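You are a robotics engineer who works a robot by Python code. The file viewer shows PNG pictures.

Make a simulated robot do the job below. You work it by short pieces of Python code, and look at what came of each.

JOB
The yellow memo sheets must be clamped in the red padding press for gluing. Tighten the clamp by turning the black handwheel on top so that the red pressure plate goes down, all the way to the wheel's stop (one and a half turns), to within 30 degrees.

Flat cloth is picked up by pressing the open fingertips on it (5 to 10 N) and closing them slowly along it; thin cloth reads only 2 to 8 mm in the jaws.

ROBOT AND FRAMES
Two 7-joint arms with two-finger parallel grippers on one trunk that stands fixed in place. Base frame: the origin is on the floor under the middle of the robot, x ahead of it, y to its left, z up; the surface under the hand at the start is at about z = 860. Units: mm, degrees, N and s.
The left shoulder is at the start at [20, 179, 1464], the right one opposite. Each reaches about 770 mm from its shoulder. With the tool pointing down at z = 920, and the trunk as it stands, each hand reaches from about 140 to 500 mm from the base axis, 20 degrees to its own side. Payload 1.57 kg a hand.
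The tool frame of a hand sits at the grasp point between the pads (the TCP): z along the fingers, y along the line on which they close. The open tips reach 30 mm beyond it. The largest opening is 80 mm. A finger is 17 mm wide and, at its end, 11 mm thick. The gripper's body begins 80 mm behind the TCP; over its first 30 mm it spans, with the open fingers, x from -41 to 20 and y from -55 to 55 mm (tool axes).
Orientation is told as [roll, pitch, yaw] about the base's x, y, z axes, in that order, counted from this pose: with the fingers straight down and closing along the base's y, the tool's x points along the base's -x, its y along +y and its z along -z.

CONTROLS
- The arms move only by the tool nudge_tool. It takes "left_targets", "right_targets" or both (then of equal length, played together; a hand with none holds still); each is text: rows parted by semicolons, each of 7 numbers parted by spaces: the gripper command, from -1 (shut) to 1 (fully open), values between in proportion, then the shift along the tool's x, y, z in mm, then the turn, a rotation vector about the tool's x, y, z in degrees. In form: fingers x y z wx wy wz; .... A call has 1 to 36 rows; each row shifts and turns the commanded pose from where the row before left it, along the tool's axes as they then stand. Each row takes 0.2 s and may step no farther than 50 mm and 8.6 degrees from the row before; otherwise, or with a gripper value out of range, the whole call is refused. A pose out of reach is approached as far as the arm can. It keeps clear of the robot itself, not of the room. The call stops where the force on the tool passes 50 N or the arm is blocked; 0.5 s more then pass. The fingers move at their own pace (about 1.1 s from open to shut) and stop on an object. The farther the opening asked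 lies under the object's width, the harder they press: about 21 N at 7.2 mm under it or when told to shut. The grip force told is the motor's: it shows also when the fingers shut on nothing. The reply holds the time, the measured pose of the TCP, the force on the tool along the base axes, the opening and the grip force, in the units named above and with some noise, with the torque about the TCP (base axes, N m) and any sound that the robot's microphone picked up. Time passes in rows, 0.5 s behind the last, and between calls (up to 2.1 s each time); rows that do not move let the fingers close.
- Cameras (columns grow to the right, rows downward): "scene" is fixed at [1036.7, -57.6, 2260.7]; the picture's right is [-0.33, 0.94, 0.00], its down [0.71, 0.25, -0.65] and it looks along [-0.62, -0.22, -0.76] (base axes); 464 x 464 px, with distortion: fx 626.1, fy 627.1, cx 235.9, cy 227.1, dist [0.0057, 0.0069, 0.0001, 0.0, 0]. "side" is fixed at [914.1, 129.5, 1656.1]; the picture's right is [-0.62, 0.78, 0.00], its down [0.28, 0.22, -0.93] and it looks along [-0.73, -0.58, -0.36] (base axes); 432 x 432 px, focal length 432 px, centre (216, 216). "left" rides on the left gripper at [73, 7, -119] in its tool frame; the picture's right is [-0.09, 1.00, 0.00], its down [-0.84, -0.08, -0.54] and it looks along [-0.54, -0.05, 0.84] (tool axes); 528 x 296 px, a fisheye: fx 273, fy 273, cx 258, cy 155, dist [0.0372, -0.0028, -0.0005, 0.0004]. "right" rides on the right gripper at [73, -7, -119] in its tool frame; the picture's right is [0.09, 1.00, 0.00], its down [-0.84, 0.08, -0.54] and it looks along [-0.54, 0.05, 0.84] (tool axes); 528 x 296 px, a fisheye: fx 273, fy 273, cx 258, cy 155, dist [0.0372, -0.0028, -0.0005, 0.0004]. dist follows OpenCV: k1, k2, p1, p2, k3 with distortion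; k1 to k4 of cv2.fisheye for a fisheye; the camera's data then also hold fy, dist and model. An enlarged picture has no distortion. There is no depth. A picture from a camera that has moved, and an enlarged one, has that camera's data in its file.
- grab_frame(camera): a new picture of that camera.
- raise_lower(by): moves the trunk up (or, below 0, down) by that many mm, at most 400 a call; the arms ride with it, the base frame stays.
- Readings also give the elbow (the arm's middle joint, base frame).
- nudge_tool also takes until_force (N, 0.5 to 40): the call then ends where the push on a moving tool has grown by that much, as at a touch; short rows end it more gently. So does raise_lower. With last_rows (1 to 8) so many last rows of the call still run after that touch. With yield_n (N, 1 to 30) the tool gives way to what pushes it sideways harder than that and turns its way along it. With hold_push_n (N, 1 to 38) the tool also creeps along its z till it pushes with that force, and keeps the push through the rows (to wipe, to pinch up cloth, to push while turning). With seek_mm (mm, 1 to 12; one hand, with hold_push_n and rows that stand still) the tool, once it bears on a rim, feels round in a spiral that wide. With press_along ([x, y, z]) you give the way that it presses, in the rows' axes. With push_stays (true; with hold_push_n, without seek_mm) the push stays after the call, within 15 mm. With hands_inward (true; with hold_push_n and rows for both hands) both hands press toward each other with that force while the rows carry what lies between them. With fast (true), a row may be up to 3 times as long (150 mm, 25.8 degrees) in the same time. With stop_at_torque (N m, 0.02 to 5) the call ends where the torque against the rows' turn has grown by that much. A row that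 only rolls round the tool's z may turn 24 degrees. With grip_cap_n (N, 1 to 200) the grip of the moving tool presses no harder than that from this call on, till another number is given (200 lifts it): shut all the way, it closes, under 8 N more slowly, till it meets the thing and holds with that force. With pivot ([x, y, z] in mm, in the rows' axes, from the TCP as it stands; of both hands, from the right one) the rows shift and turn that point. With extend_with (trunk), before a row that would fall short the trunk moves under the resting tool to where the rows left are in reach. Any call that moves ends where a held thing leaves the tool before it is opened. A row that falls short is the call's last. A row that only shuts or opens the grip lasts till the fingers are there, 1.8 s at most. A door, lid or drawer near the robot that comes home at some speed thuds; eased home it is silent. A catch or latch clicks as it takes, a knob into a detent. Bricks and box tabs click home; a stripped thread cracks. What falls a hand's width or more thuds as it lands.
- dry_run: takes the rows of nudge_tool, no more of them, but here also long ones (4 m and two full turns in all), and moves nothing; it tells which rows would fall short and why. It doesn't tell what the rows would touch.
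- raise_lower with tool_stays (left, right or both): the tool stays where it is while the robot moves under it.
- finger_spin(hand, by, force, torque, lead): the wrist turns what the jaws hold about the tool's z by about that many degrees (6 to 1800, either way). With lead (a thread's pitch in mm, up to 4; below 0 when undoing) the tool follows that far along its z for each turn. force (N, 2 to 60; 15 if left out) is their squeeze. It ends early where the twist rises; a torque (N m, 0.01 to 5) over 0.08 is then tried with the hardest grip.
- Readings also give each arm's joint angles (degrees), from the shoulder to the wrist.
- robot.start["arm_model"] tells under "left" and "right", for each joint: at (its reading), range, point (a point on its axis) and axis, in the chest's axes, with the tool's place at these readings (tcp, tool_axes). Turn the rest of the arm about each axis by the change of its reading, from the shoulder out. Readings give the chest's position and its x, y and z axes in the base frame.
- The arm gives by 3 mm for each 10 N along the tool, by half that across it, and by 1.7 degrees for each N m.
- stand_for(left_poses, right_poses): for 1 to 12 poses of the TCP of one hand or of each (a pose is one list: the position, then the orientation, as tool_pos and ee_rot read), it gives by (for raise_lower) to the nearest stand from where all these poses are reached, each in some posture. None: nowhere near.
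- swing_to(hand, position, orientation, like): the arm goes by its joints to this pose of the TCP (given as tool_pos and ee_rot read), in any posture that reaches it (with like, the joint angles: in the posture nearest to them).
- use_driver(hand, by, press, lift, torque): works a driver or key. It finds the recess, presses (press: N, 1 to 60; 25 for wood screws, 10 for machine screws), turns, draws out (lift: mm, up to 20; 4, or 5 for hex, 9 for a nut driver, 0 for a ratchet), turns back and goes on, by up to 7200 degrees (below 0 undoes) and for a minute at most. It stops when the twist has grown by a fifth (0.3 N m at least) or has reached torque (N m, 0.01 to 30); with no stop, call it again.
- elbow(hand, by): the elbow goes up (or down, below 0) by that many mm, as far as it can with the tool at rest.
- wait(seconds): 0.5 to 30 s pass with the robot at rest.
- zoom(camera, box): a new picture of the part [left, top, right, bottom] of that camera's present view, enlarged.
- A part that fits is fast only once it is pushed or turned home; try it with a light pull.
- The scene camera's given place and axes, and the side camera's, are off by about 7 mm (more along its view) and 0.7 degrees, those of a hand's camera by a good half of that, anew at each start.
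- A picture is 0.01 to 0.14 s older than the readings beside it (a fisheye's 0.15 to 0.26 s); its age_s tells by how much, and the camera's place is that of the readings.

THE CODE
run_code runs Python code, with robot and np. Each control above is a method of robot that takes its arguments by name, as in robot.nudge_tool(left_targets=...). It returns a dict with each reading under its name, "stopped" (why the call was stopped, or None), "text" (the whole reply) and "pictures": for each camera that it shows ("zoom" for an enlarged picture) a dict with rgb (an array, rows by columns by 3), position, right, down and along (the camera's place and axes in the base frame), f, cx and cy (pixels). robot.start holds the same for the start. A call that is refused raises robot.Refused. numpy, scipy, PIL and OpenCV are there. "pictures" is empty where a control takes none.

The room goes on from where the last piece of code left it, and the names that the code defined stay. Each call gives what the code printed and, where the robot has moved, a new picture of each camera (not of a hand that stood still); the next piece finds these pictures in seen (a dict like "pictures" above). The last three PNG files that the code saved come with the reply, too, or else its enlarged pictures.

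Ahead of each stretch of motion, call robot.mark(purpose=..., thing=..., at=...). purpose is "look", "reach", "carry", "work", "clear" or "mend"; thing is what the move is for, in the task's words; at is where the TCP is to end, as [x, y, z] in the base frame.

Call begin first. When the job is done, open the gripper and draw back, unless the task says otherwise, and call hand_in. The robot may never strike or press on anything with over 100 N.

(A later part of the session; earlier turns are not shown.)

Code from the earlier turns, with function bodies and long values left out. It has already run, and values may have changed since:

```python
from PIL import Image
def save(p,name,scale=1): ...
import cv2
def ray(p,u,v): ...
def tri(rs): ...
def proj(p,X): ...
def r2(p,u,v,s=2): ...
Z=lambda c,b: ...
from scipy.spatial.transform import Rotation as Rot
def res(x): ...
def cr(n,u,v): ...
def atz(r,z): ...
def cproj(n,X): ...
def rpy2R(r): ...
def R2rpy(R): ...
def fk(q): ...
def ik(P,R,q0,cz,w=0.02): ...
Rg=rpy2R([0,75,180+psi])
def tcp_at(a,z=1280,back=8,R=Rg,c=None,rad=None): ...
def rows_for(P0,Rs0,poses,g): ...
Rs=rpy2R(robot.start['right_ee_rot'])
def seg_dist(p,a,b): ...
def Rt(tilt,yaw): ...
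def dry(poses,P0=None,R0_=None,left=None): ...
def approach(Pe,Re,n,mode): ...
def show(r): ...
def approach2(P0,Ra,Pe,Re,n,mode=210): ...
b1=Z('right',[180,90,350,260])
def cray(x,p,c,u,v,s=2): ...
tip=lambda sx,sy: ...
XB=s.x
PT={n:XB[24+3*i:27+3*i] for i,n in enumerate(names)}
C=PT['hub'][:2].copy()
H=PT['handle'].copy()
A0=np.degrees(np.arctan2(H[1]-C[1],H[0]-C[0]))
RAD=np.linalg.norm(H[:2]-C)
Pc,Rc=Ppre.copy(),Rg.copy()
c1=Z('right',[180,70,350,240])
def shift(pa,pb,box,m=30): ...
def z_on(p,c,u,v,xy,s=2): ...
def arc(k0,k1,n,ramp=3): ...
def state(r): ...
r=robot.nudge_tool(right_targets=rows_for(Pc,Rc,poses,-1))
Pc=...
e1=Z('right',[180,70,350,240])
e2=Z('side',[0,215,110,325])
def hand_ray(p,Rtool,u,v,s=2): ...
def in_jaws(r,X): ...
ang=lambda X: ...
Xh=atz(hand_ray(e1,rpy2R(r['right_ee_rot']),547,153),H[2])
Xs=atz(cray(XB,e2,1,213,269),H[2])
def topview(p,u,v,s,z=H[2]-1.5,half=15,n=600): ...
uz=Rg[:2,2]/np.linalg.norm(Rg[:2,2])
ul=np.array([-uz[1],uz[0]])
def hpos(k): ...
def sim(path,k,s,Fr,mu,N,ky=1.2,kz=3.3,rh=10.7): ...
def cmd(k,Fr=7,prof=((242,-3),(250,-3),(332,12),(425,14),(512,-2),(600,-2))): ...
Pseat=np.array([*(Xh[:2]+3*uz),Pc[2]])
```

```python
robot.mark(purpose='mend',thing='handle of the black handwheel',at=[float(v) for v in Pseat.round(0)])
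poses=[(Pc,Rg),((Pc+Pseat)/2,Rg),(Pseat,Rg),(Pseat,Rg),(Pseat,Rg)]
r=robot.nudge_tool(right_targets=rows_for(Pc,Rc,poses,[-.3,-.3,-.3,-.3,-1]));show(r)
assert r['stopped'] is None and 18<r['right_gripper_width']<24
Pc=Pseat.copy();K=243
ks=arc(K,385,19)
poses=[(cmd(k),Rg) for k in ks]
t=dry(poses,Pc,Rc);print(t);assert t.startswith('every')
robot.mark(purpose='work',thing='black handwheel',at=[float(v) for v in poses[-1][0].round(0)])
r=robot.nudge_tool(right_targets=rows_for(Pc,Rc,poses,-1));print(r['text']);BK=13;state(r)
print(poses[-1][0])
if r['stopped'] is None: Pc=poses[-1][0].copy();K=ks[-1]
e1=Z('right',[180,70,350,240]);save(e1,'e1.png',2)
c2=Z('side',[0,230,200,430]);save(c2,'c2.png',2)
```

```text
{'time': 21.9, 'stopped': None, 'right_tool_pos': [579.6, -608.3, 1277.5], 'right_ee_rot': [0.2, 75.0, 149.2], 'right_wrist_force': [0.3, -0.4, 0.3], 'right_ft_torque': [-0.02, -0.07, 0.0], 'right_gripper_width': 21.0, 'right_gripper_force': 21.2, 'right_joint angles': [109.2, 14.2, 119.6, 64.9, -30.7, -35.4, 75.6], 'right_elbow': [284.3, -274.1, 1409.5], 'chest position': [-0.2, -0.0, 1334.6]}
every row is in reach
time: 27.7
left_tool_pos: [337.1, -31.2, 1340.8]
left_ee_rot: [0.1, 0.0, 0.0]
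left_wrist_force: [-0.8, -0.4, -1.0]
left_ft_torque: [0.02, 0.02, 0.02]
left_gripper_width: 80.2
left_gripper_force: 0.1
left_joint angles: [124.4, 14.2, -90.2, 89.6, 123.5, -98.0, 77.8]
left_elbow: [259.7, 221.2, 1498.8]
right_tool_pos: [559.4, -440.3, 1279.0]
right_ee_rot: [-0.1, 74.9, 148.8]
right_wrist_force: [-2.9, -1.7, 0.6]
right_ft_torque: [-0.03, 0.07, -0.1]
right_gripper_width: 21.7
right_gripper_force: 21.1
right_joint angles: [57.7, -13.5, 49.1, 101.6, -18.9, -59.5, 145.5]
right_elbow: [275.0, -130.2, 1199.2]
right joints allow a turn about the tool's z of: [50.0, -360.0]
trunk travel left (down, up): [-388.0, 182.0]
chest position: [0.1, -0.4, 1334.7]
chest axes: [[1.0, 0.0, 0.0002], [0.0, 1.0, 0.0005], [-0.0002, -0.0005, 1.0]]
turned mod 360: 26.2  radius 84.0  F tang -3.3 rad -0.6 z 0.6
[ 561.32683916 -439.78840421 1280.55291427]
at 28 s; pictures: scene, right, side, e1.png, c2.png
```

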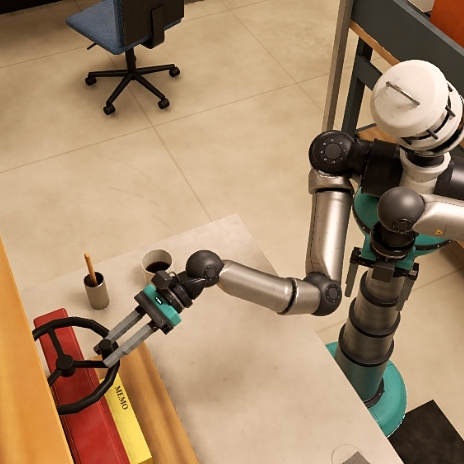

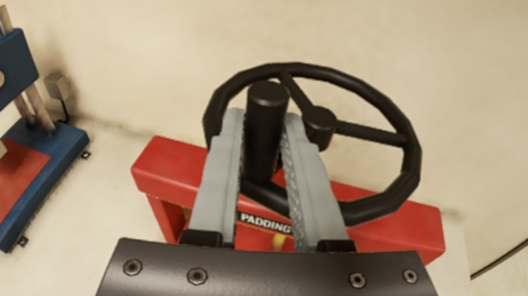

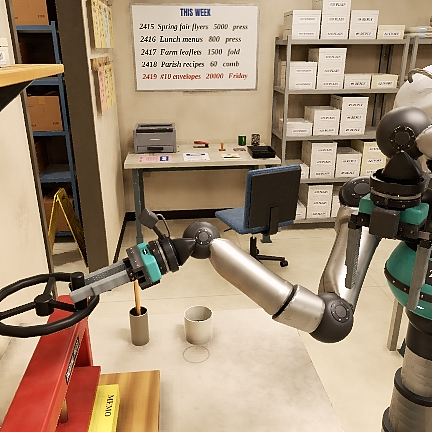

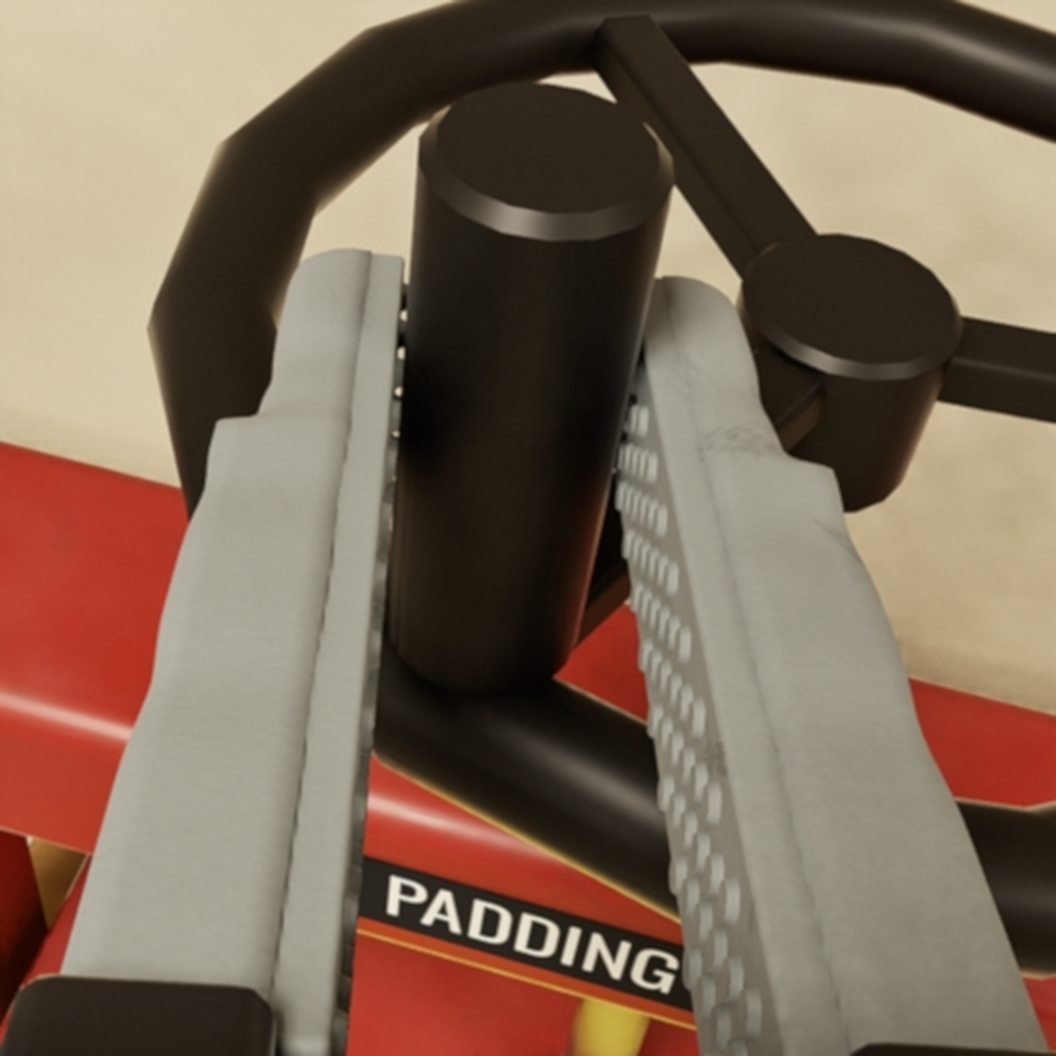

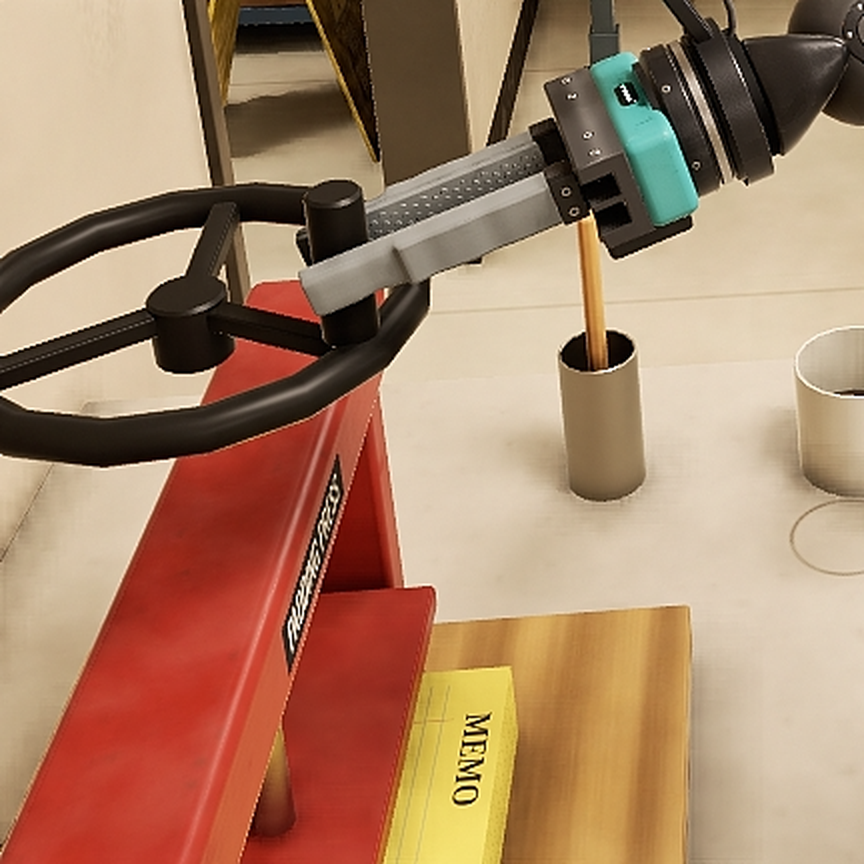

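```python
Xh=atz(hand_ray(e1,rpy2R(r['right_ee_rot']),547,148),H[2]);print(in_jaws(r,Xh),ang(Xh),'plate z',z_on(c2,1,434,587,PT['plate'][:2]))
prof2=((385,15),(420,15),(512,1),(600,1))
cmd2=lambda k:cmd(k,Fr=5,prof=prof2)
ks=arc(387,520,17,2)
poses=[(cmd2(k),Rg) for k in ks]
t=dry(poses+[(cmd2(k),Rg) for k in range(525,571,5)],Pc,Rc);print(t);assert t.startswith('every')
robot.mark(purpose='work',thing='black handwheel',at=[float(v) for v in cmd2(540).round(0)])
r=robot.nudge_tool(right_targets=rows_for(Pc,Rc,poses,-1));print(r['text']);BK=1;state(r)
print(poses[-1][0])
if r['stopped'] is None: Pc=poses[-1][0].copy();K=ks[-1]
e1=Z('right',[180,70,350,240]);save(e1,'e1.png',2)
c2=Z('side',[0,230,200,430]);save(c2,'c2.png',2)
```

```text
(np.float64(16.4), np.float64(2.0)) (np.float64(26.6), np.float64(80.1)) plate z 954.2
every row is in reach
time: 31.5
left_tool_pos: [340.0, -28.7, 1341.2]
left_ee_rot: [0.0, 0.1, 0.0]
left_wrist_force: [-0.1, 0.3, 0.5]
left_ft_torque: [0.03, -0.03, 0.02]
left_gripper_width: 80.2
left_gripper_force: 0.1
left_joint angles: [124.4, 14.2, -90.2, 89.6, 123.5, -98.0, 77.8]
left_elbow: [259.7, 221.2, 1498.8]
right_tool_pos: [672.6, -557.4, 1279.4]
right_ee_rot: [0.0, 74.9, 149.0]
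right_wrist_force: [5.6, 3.5, 1.4]
right_ft_torque: [0.02, 0.02, -0.2]
right_gripper_width: 21.6
right_gripper_force: 21.0
right_joint angles: [78.8, 16.5, 55.0, 35.0, -25.5, -29.4, 153.1]
right_elbow: [288.4, -283.2, 1296.4]
right joints allow a turn about the tool's z of: [100.0, -360.0]
trunk travel left (down, up): [-388.0, 182.0]
chest position: [0.0, -0.1, 1335.1]
chest axes: [[1.0, 0.0, -0.0007], [0.0, 1.0, -0.0005], [0.0007, 0.0005, 1.0]]
turned mod 360: 158.7  radius 81.8  F tang -5.4 rad 3.8 z 1.4
[ 669.94157457 -562.47473848 1280.55291427]
at 31 s; pictures: scene, right, side, e1.png, c2.png
```

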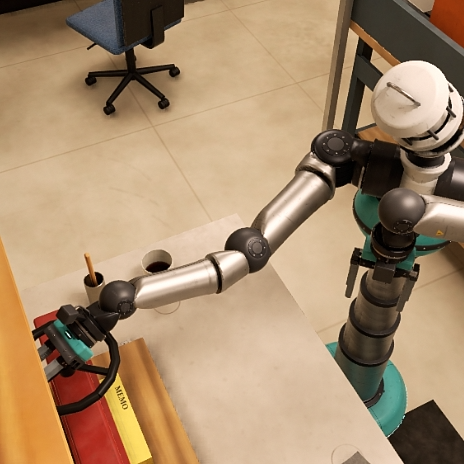

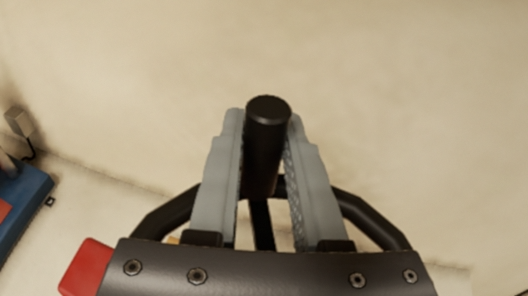

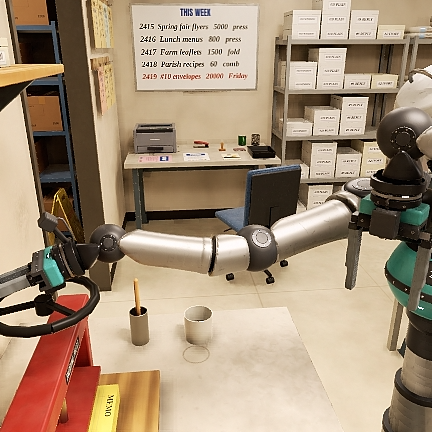

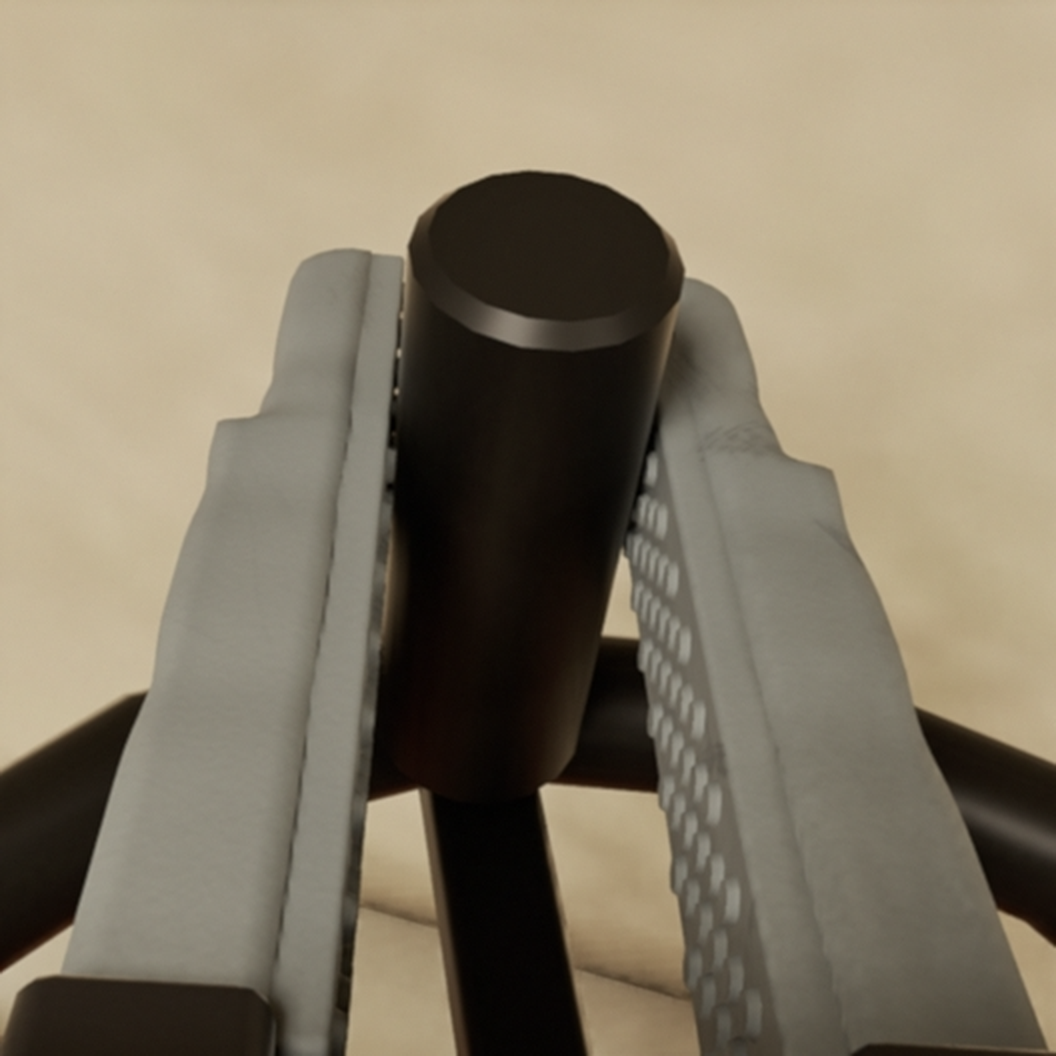

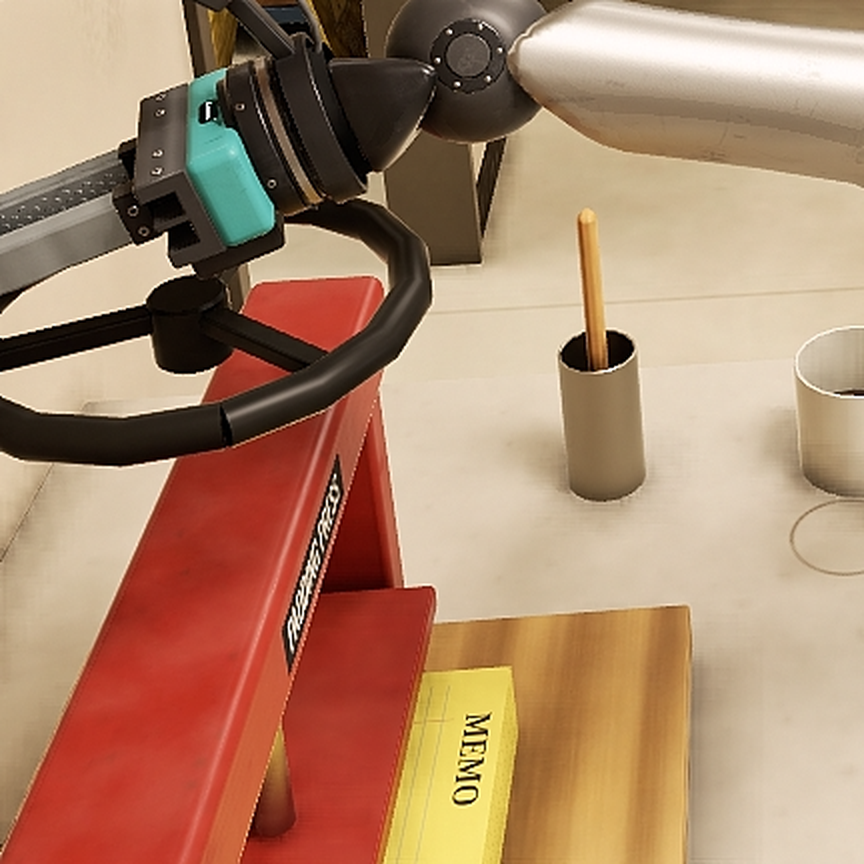

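```python
prof2=((385,15),(420,15),(512,1),(520,1),(535,3),(600,3))
ks=np.arange(523,557,3)
poses=[(cmd2(k),Rg) for k in ks]
robot.mark(purpose='work',thing='black handwheel',at=[float(v) for v in cmd2(540).round(0)])
r=robot.nudge_tool(right_targets=rows_for(Pc,Rc,poses,-1),until_force=11);print(r['text']);BK=3;state(r)
e1=Z('right',[180,70,350,240]);save(e1,'e1.png',2)
c2=Z('side',[0,230,200,430]);save(c2,'c2.png',2)
```

```text
time: 34.0
left_tool_pos: [339.6, -28.5, 1341.3]
left_ee_rot: [0.0, 0.1, 0.1]
left_wrist_force: [0.5, 0.0, -0.2]
left_ft_torque: [-0.03, 0.01, -0.05]
left_gripper_width: 80.2
left_gripper_force: 0.1
left_joint angles: [124.4, 14.2, -90.2, 89.5, 123.5, -98.0, 77.8]
left_elbow: [259.7, 221.2, 1498.8]
right_tool_pos: [654.1, -583.0, 1279.3]
right_ee_rot: [-0.2, 74.8, 149.4]
right_wrist_force: [1.6, 1.0, -0.4]
right_ft_torque: [0.01, 0.03, 0.16]
right_gripper_width: 21.2
right_gripper_force: 21.3
right_joint angles: [77.8, 18.8, 55.7, 37.8, -18.2, -32.9, 145.9]
right_elbow: [286.7, -294.2, 1294.6]
right joints allow a turn about the tool's z of: [100.0, -360.0]
trunk travel left (down, up): [-388.0, 182.0]
chest position: [-0.4, 0.1, 1335.1]
chest axes: [[1.0, 0.0, -0.0004], [0.0, 1.0, -0.0007], [0.0004, 0.0007, 1.0]]
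stopped in row 10 (right hand): the force on the tool changed by as much as was asked; the commanded pose now lies on the row's line, as far along as the tool got
turned mod 360: 180.7  radius 82.7  F tang -1.8 rad 0.4 z -0.4
at 34 s; pictures: scene, right, side, e1.png, c2.png
```

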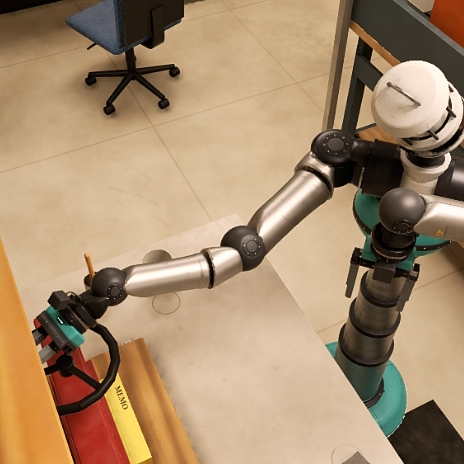

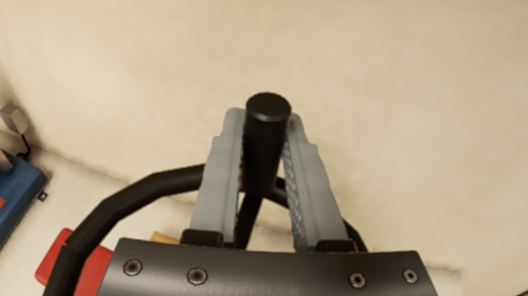

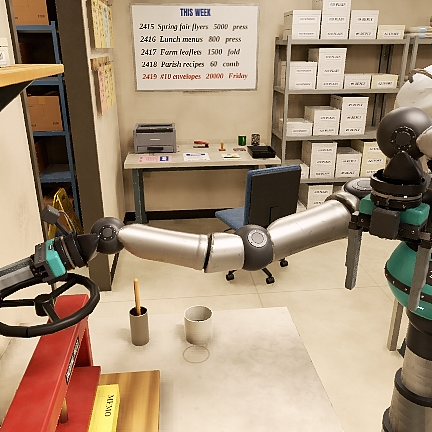

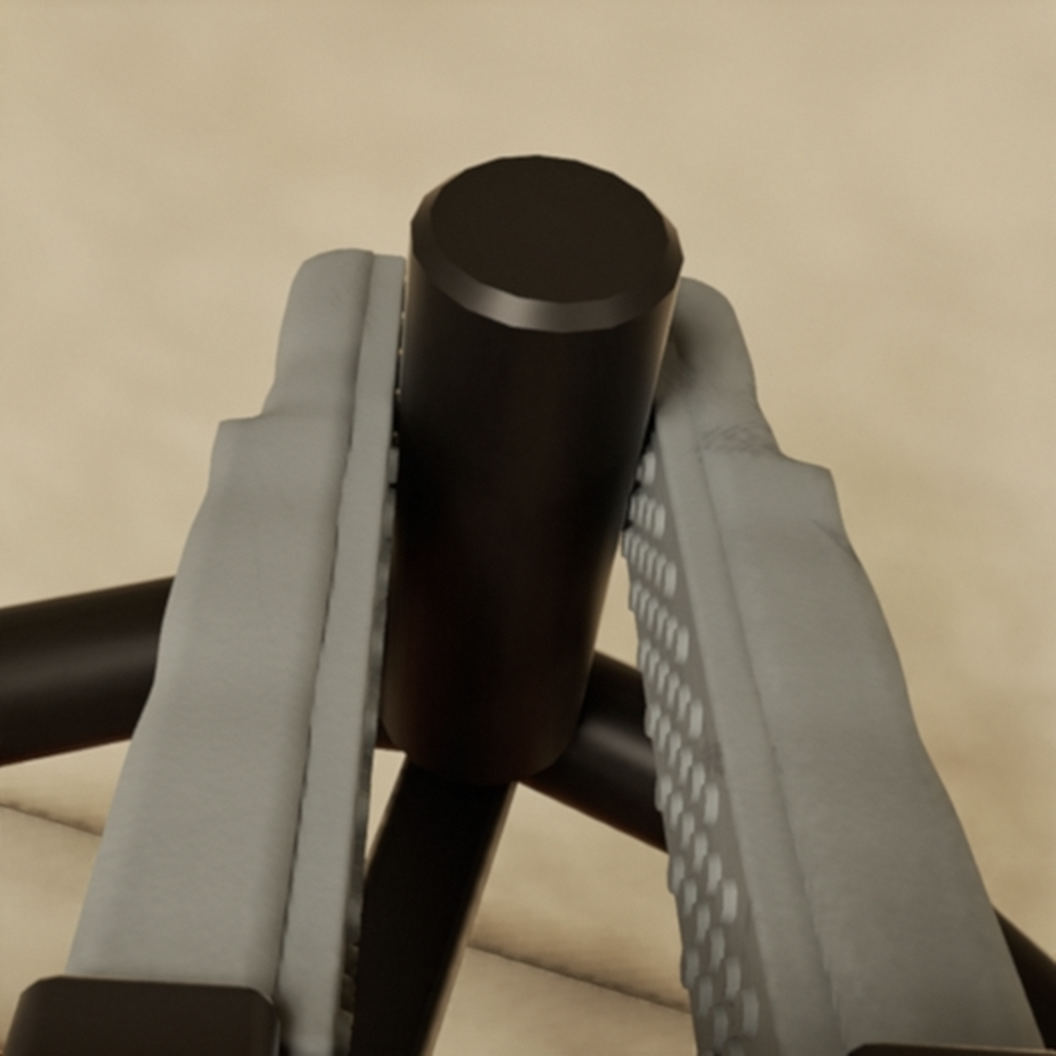

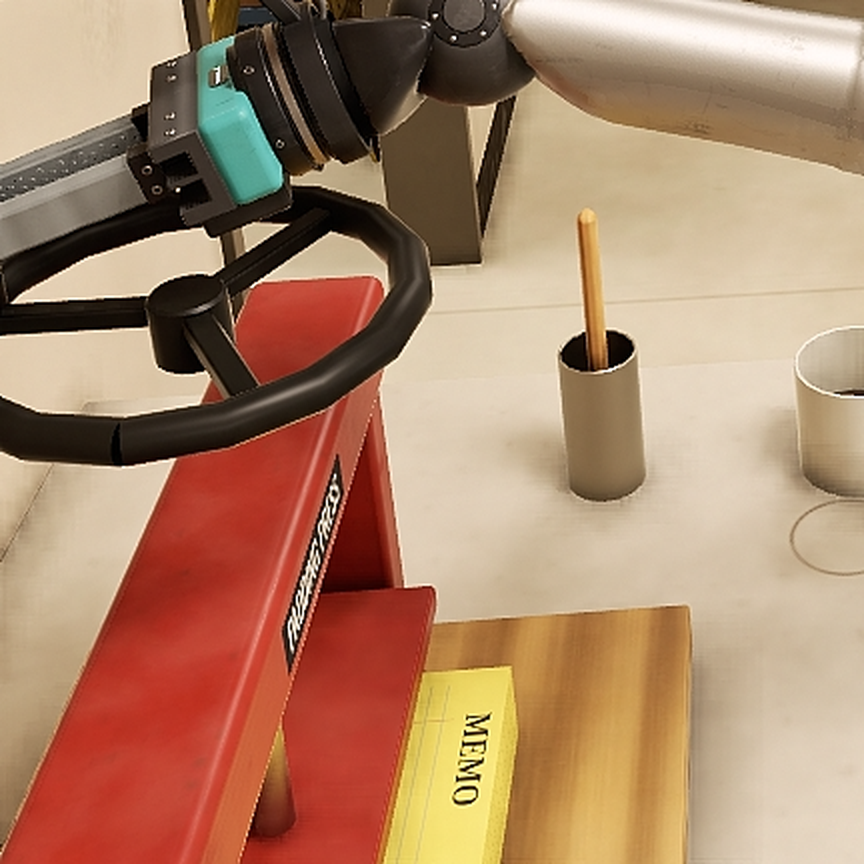

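```python
Pc=np.array(r['right_tool_pos'])
Pend=Pc+np.array([*(-190*uz),80])
ss=[0,0.04,0.12,0.24,0.38,0.52,0.66,0.79,0.9,0.97,1]
poses=[(Pc+(Pend-Pc)*s,Rg) for s in ss]
t=dry(poses,Pc,Rc);print(t,Pend);assert t.startswith('every')
robot.mark(purpose='clear',thing='black handwheel',at=[float(v) for v in Pend.round(0)])
r=robot.nudge_tool(right_targets=rows_for(Pc,Rc,poses,[0.0]+[1]*10));print(r['text'])
f1=Z('side',[0,230,200,430]);save(f1,'f1.png',2)
f2=Z('left',[0,100,190,290]);save(f2,'f2.png',2)
f3=Z('right',[160,70,350,260]);save(f3,'f3.png',2)
print(proj(f3,[*hpos(540),H[2]])*2,proj(f3,PT['hub'])*2)
```

```text
every row is in reach [ 491.04546396 -485.46427179 1359.3       ]
time: 36.9
left_tool_pos: [337.9, -29.2, 1341.3]
left_ee_rot: [0.0, 0.1, 0.0]
left_wrist_force: [0.4, 0.3, 0.0]
left_ft_torque: [-0.01, 0.02, 0.01]
left_gripper_width: 80.2
left_gripper_force: 0.0
left_joint angles: [124.4, 14.2, -90.2, 89.6, 123.5, -97.9, 77.8]
left_elbow: [259.7, 221.2, 1498.8]
right_tool_pos: [490.4, -486.6, 1357.5]
right_ee_rot: [0.5, 75.3, 149.6]
right_wrist_force: [-0.3, -0.5, -0.3]
right_ft_torque: [-0.01, 0.0, 0.01]
right_gripper_width: 80.1
right_gripper_force: 0.1
right_joint angles: [68.6, -6.0, 51.8, 110.1, -18.4, -78.9, 136.2]
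right_elbow: [296.7, -172.7, 1244.0]
right joints allow a turn about the tool's z of: [40.0, -360.0]
trunk travel left (down, up): [-388.0, 182.0]
chest position: [0.2, 0.2, 1335.6]
chest axes: [[1.0, 0.0, 0.0], [0.0, 1.0, -0.0001], [0.0, 0.0001, 1.0]]
[531.81104658 -21.76608671] [408.1022649  425.95304448]
at 37 s; pictures: scene, right, side, f1.png, f2.png, f3.png
```

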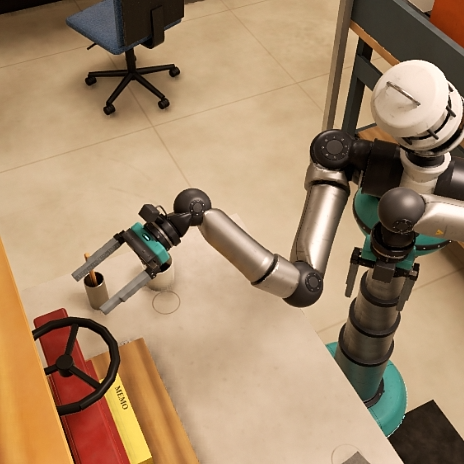

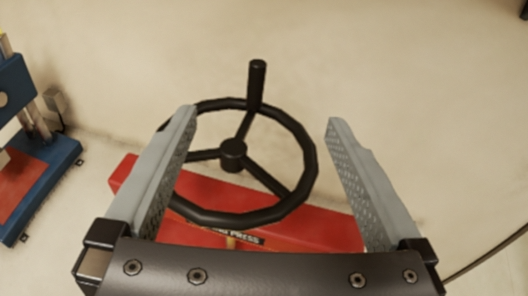

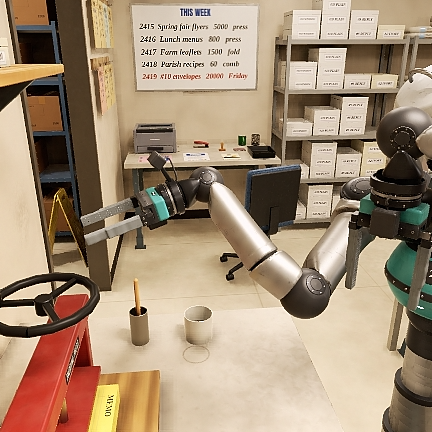

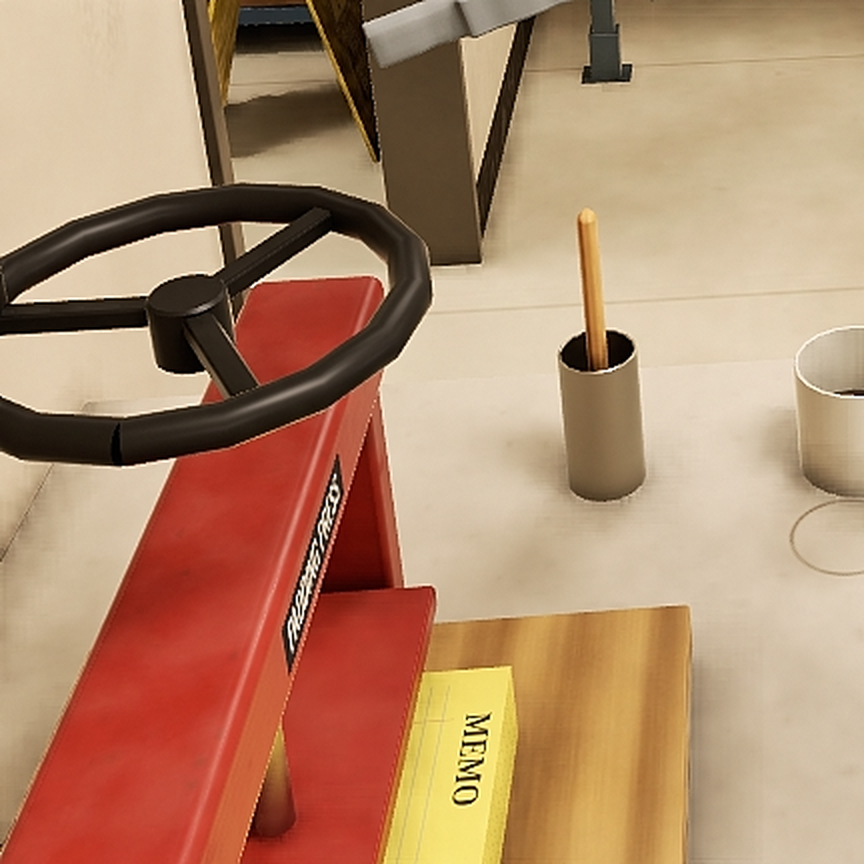

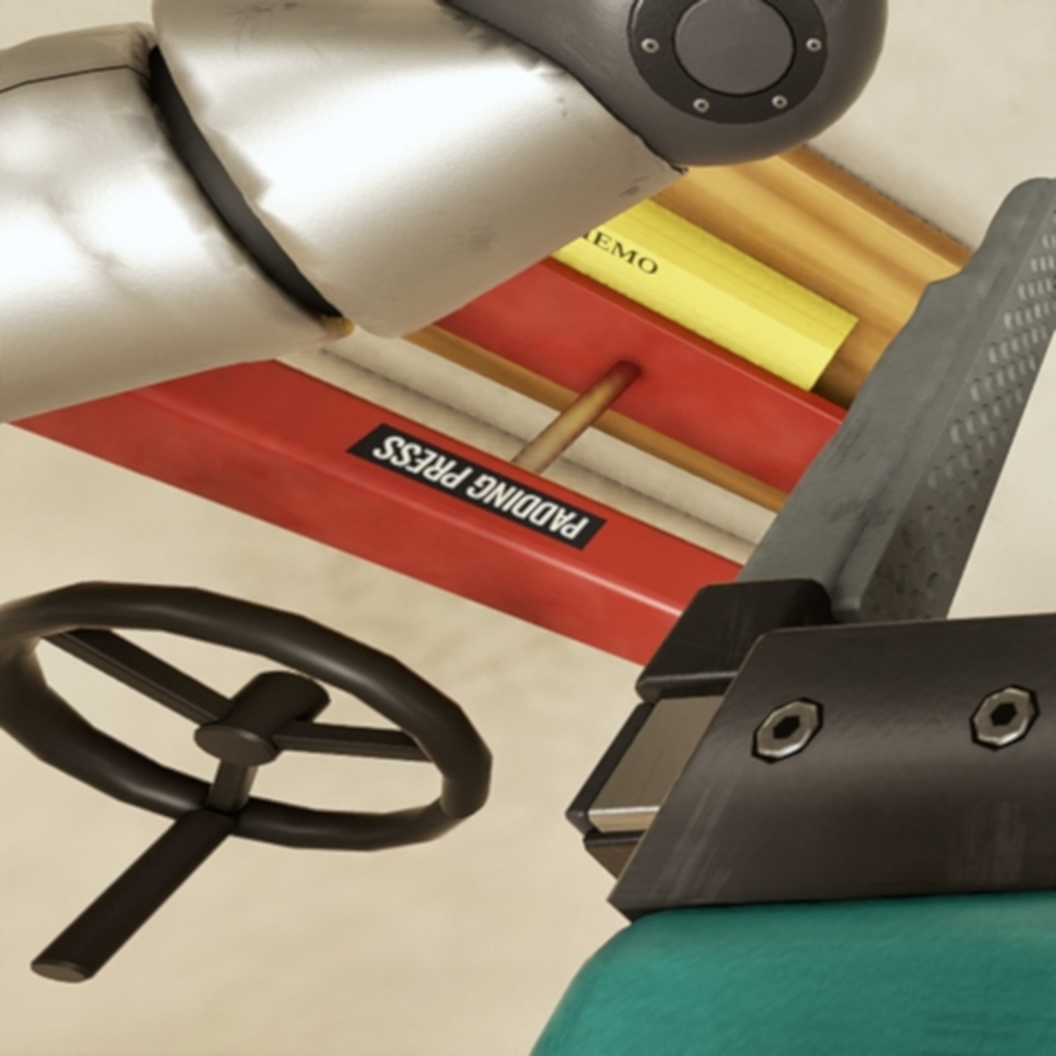

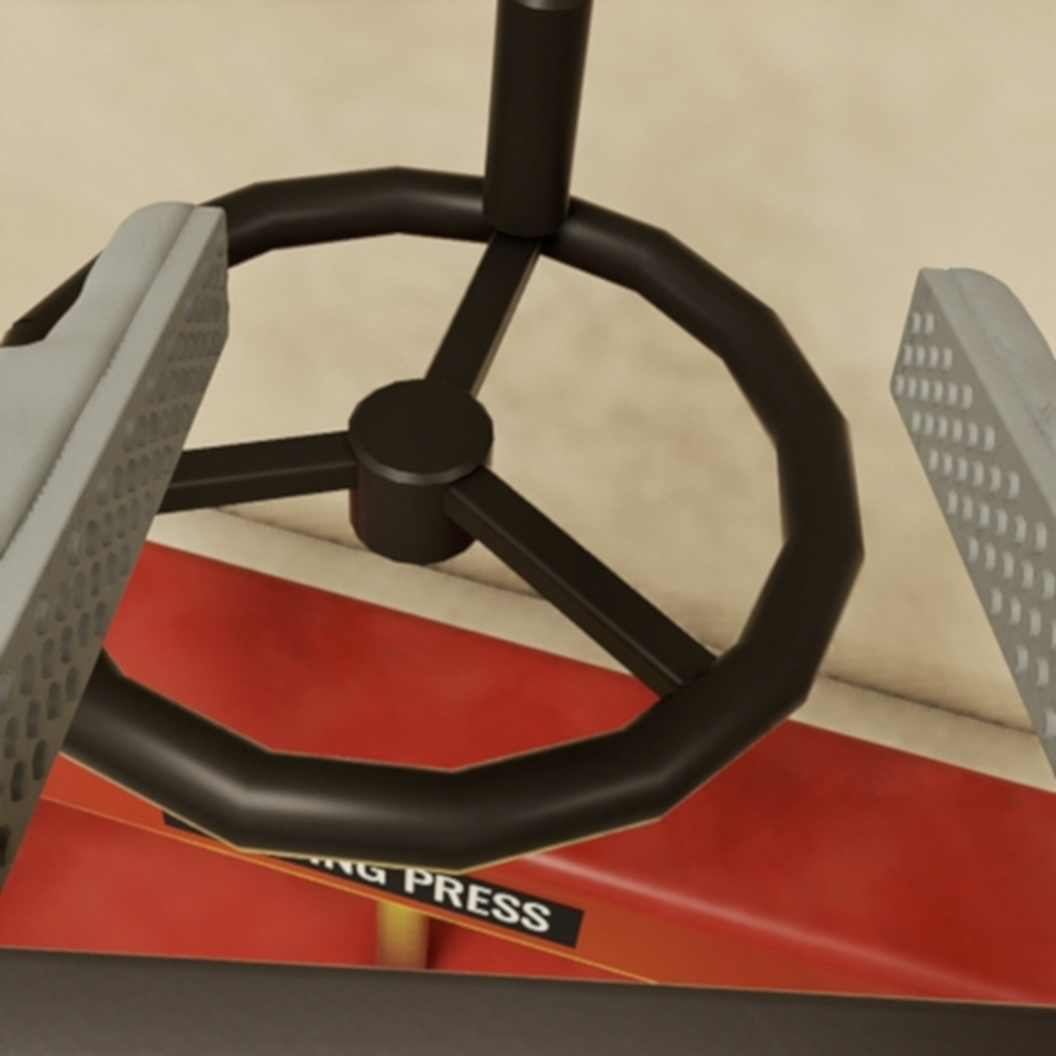

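Request:
hand_in()

```text
Handed in.
```

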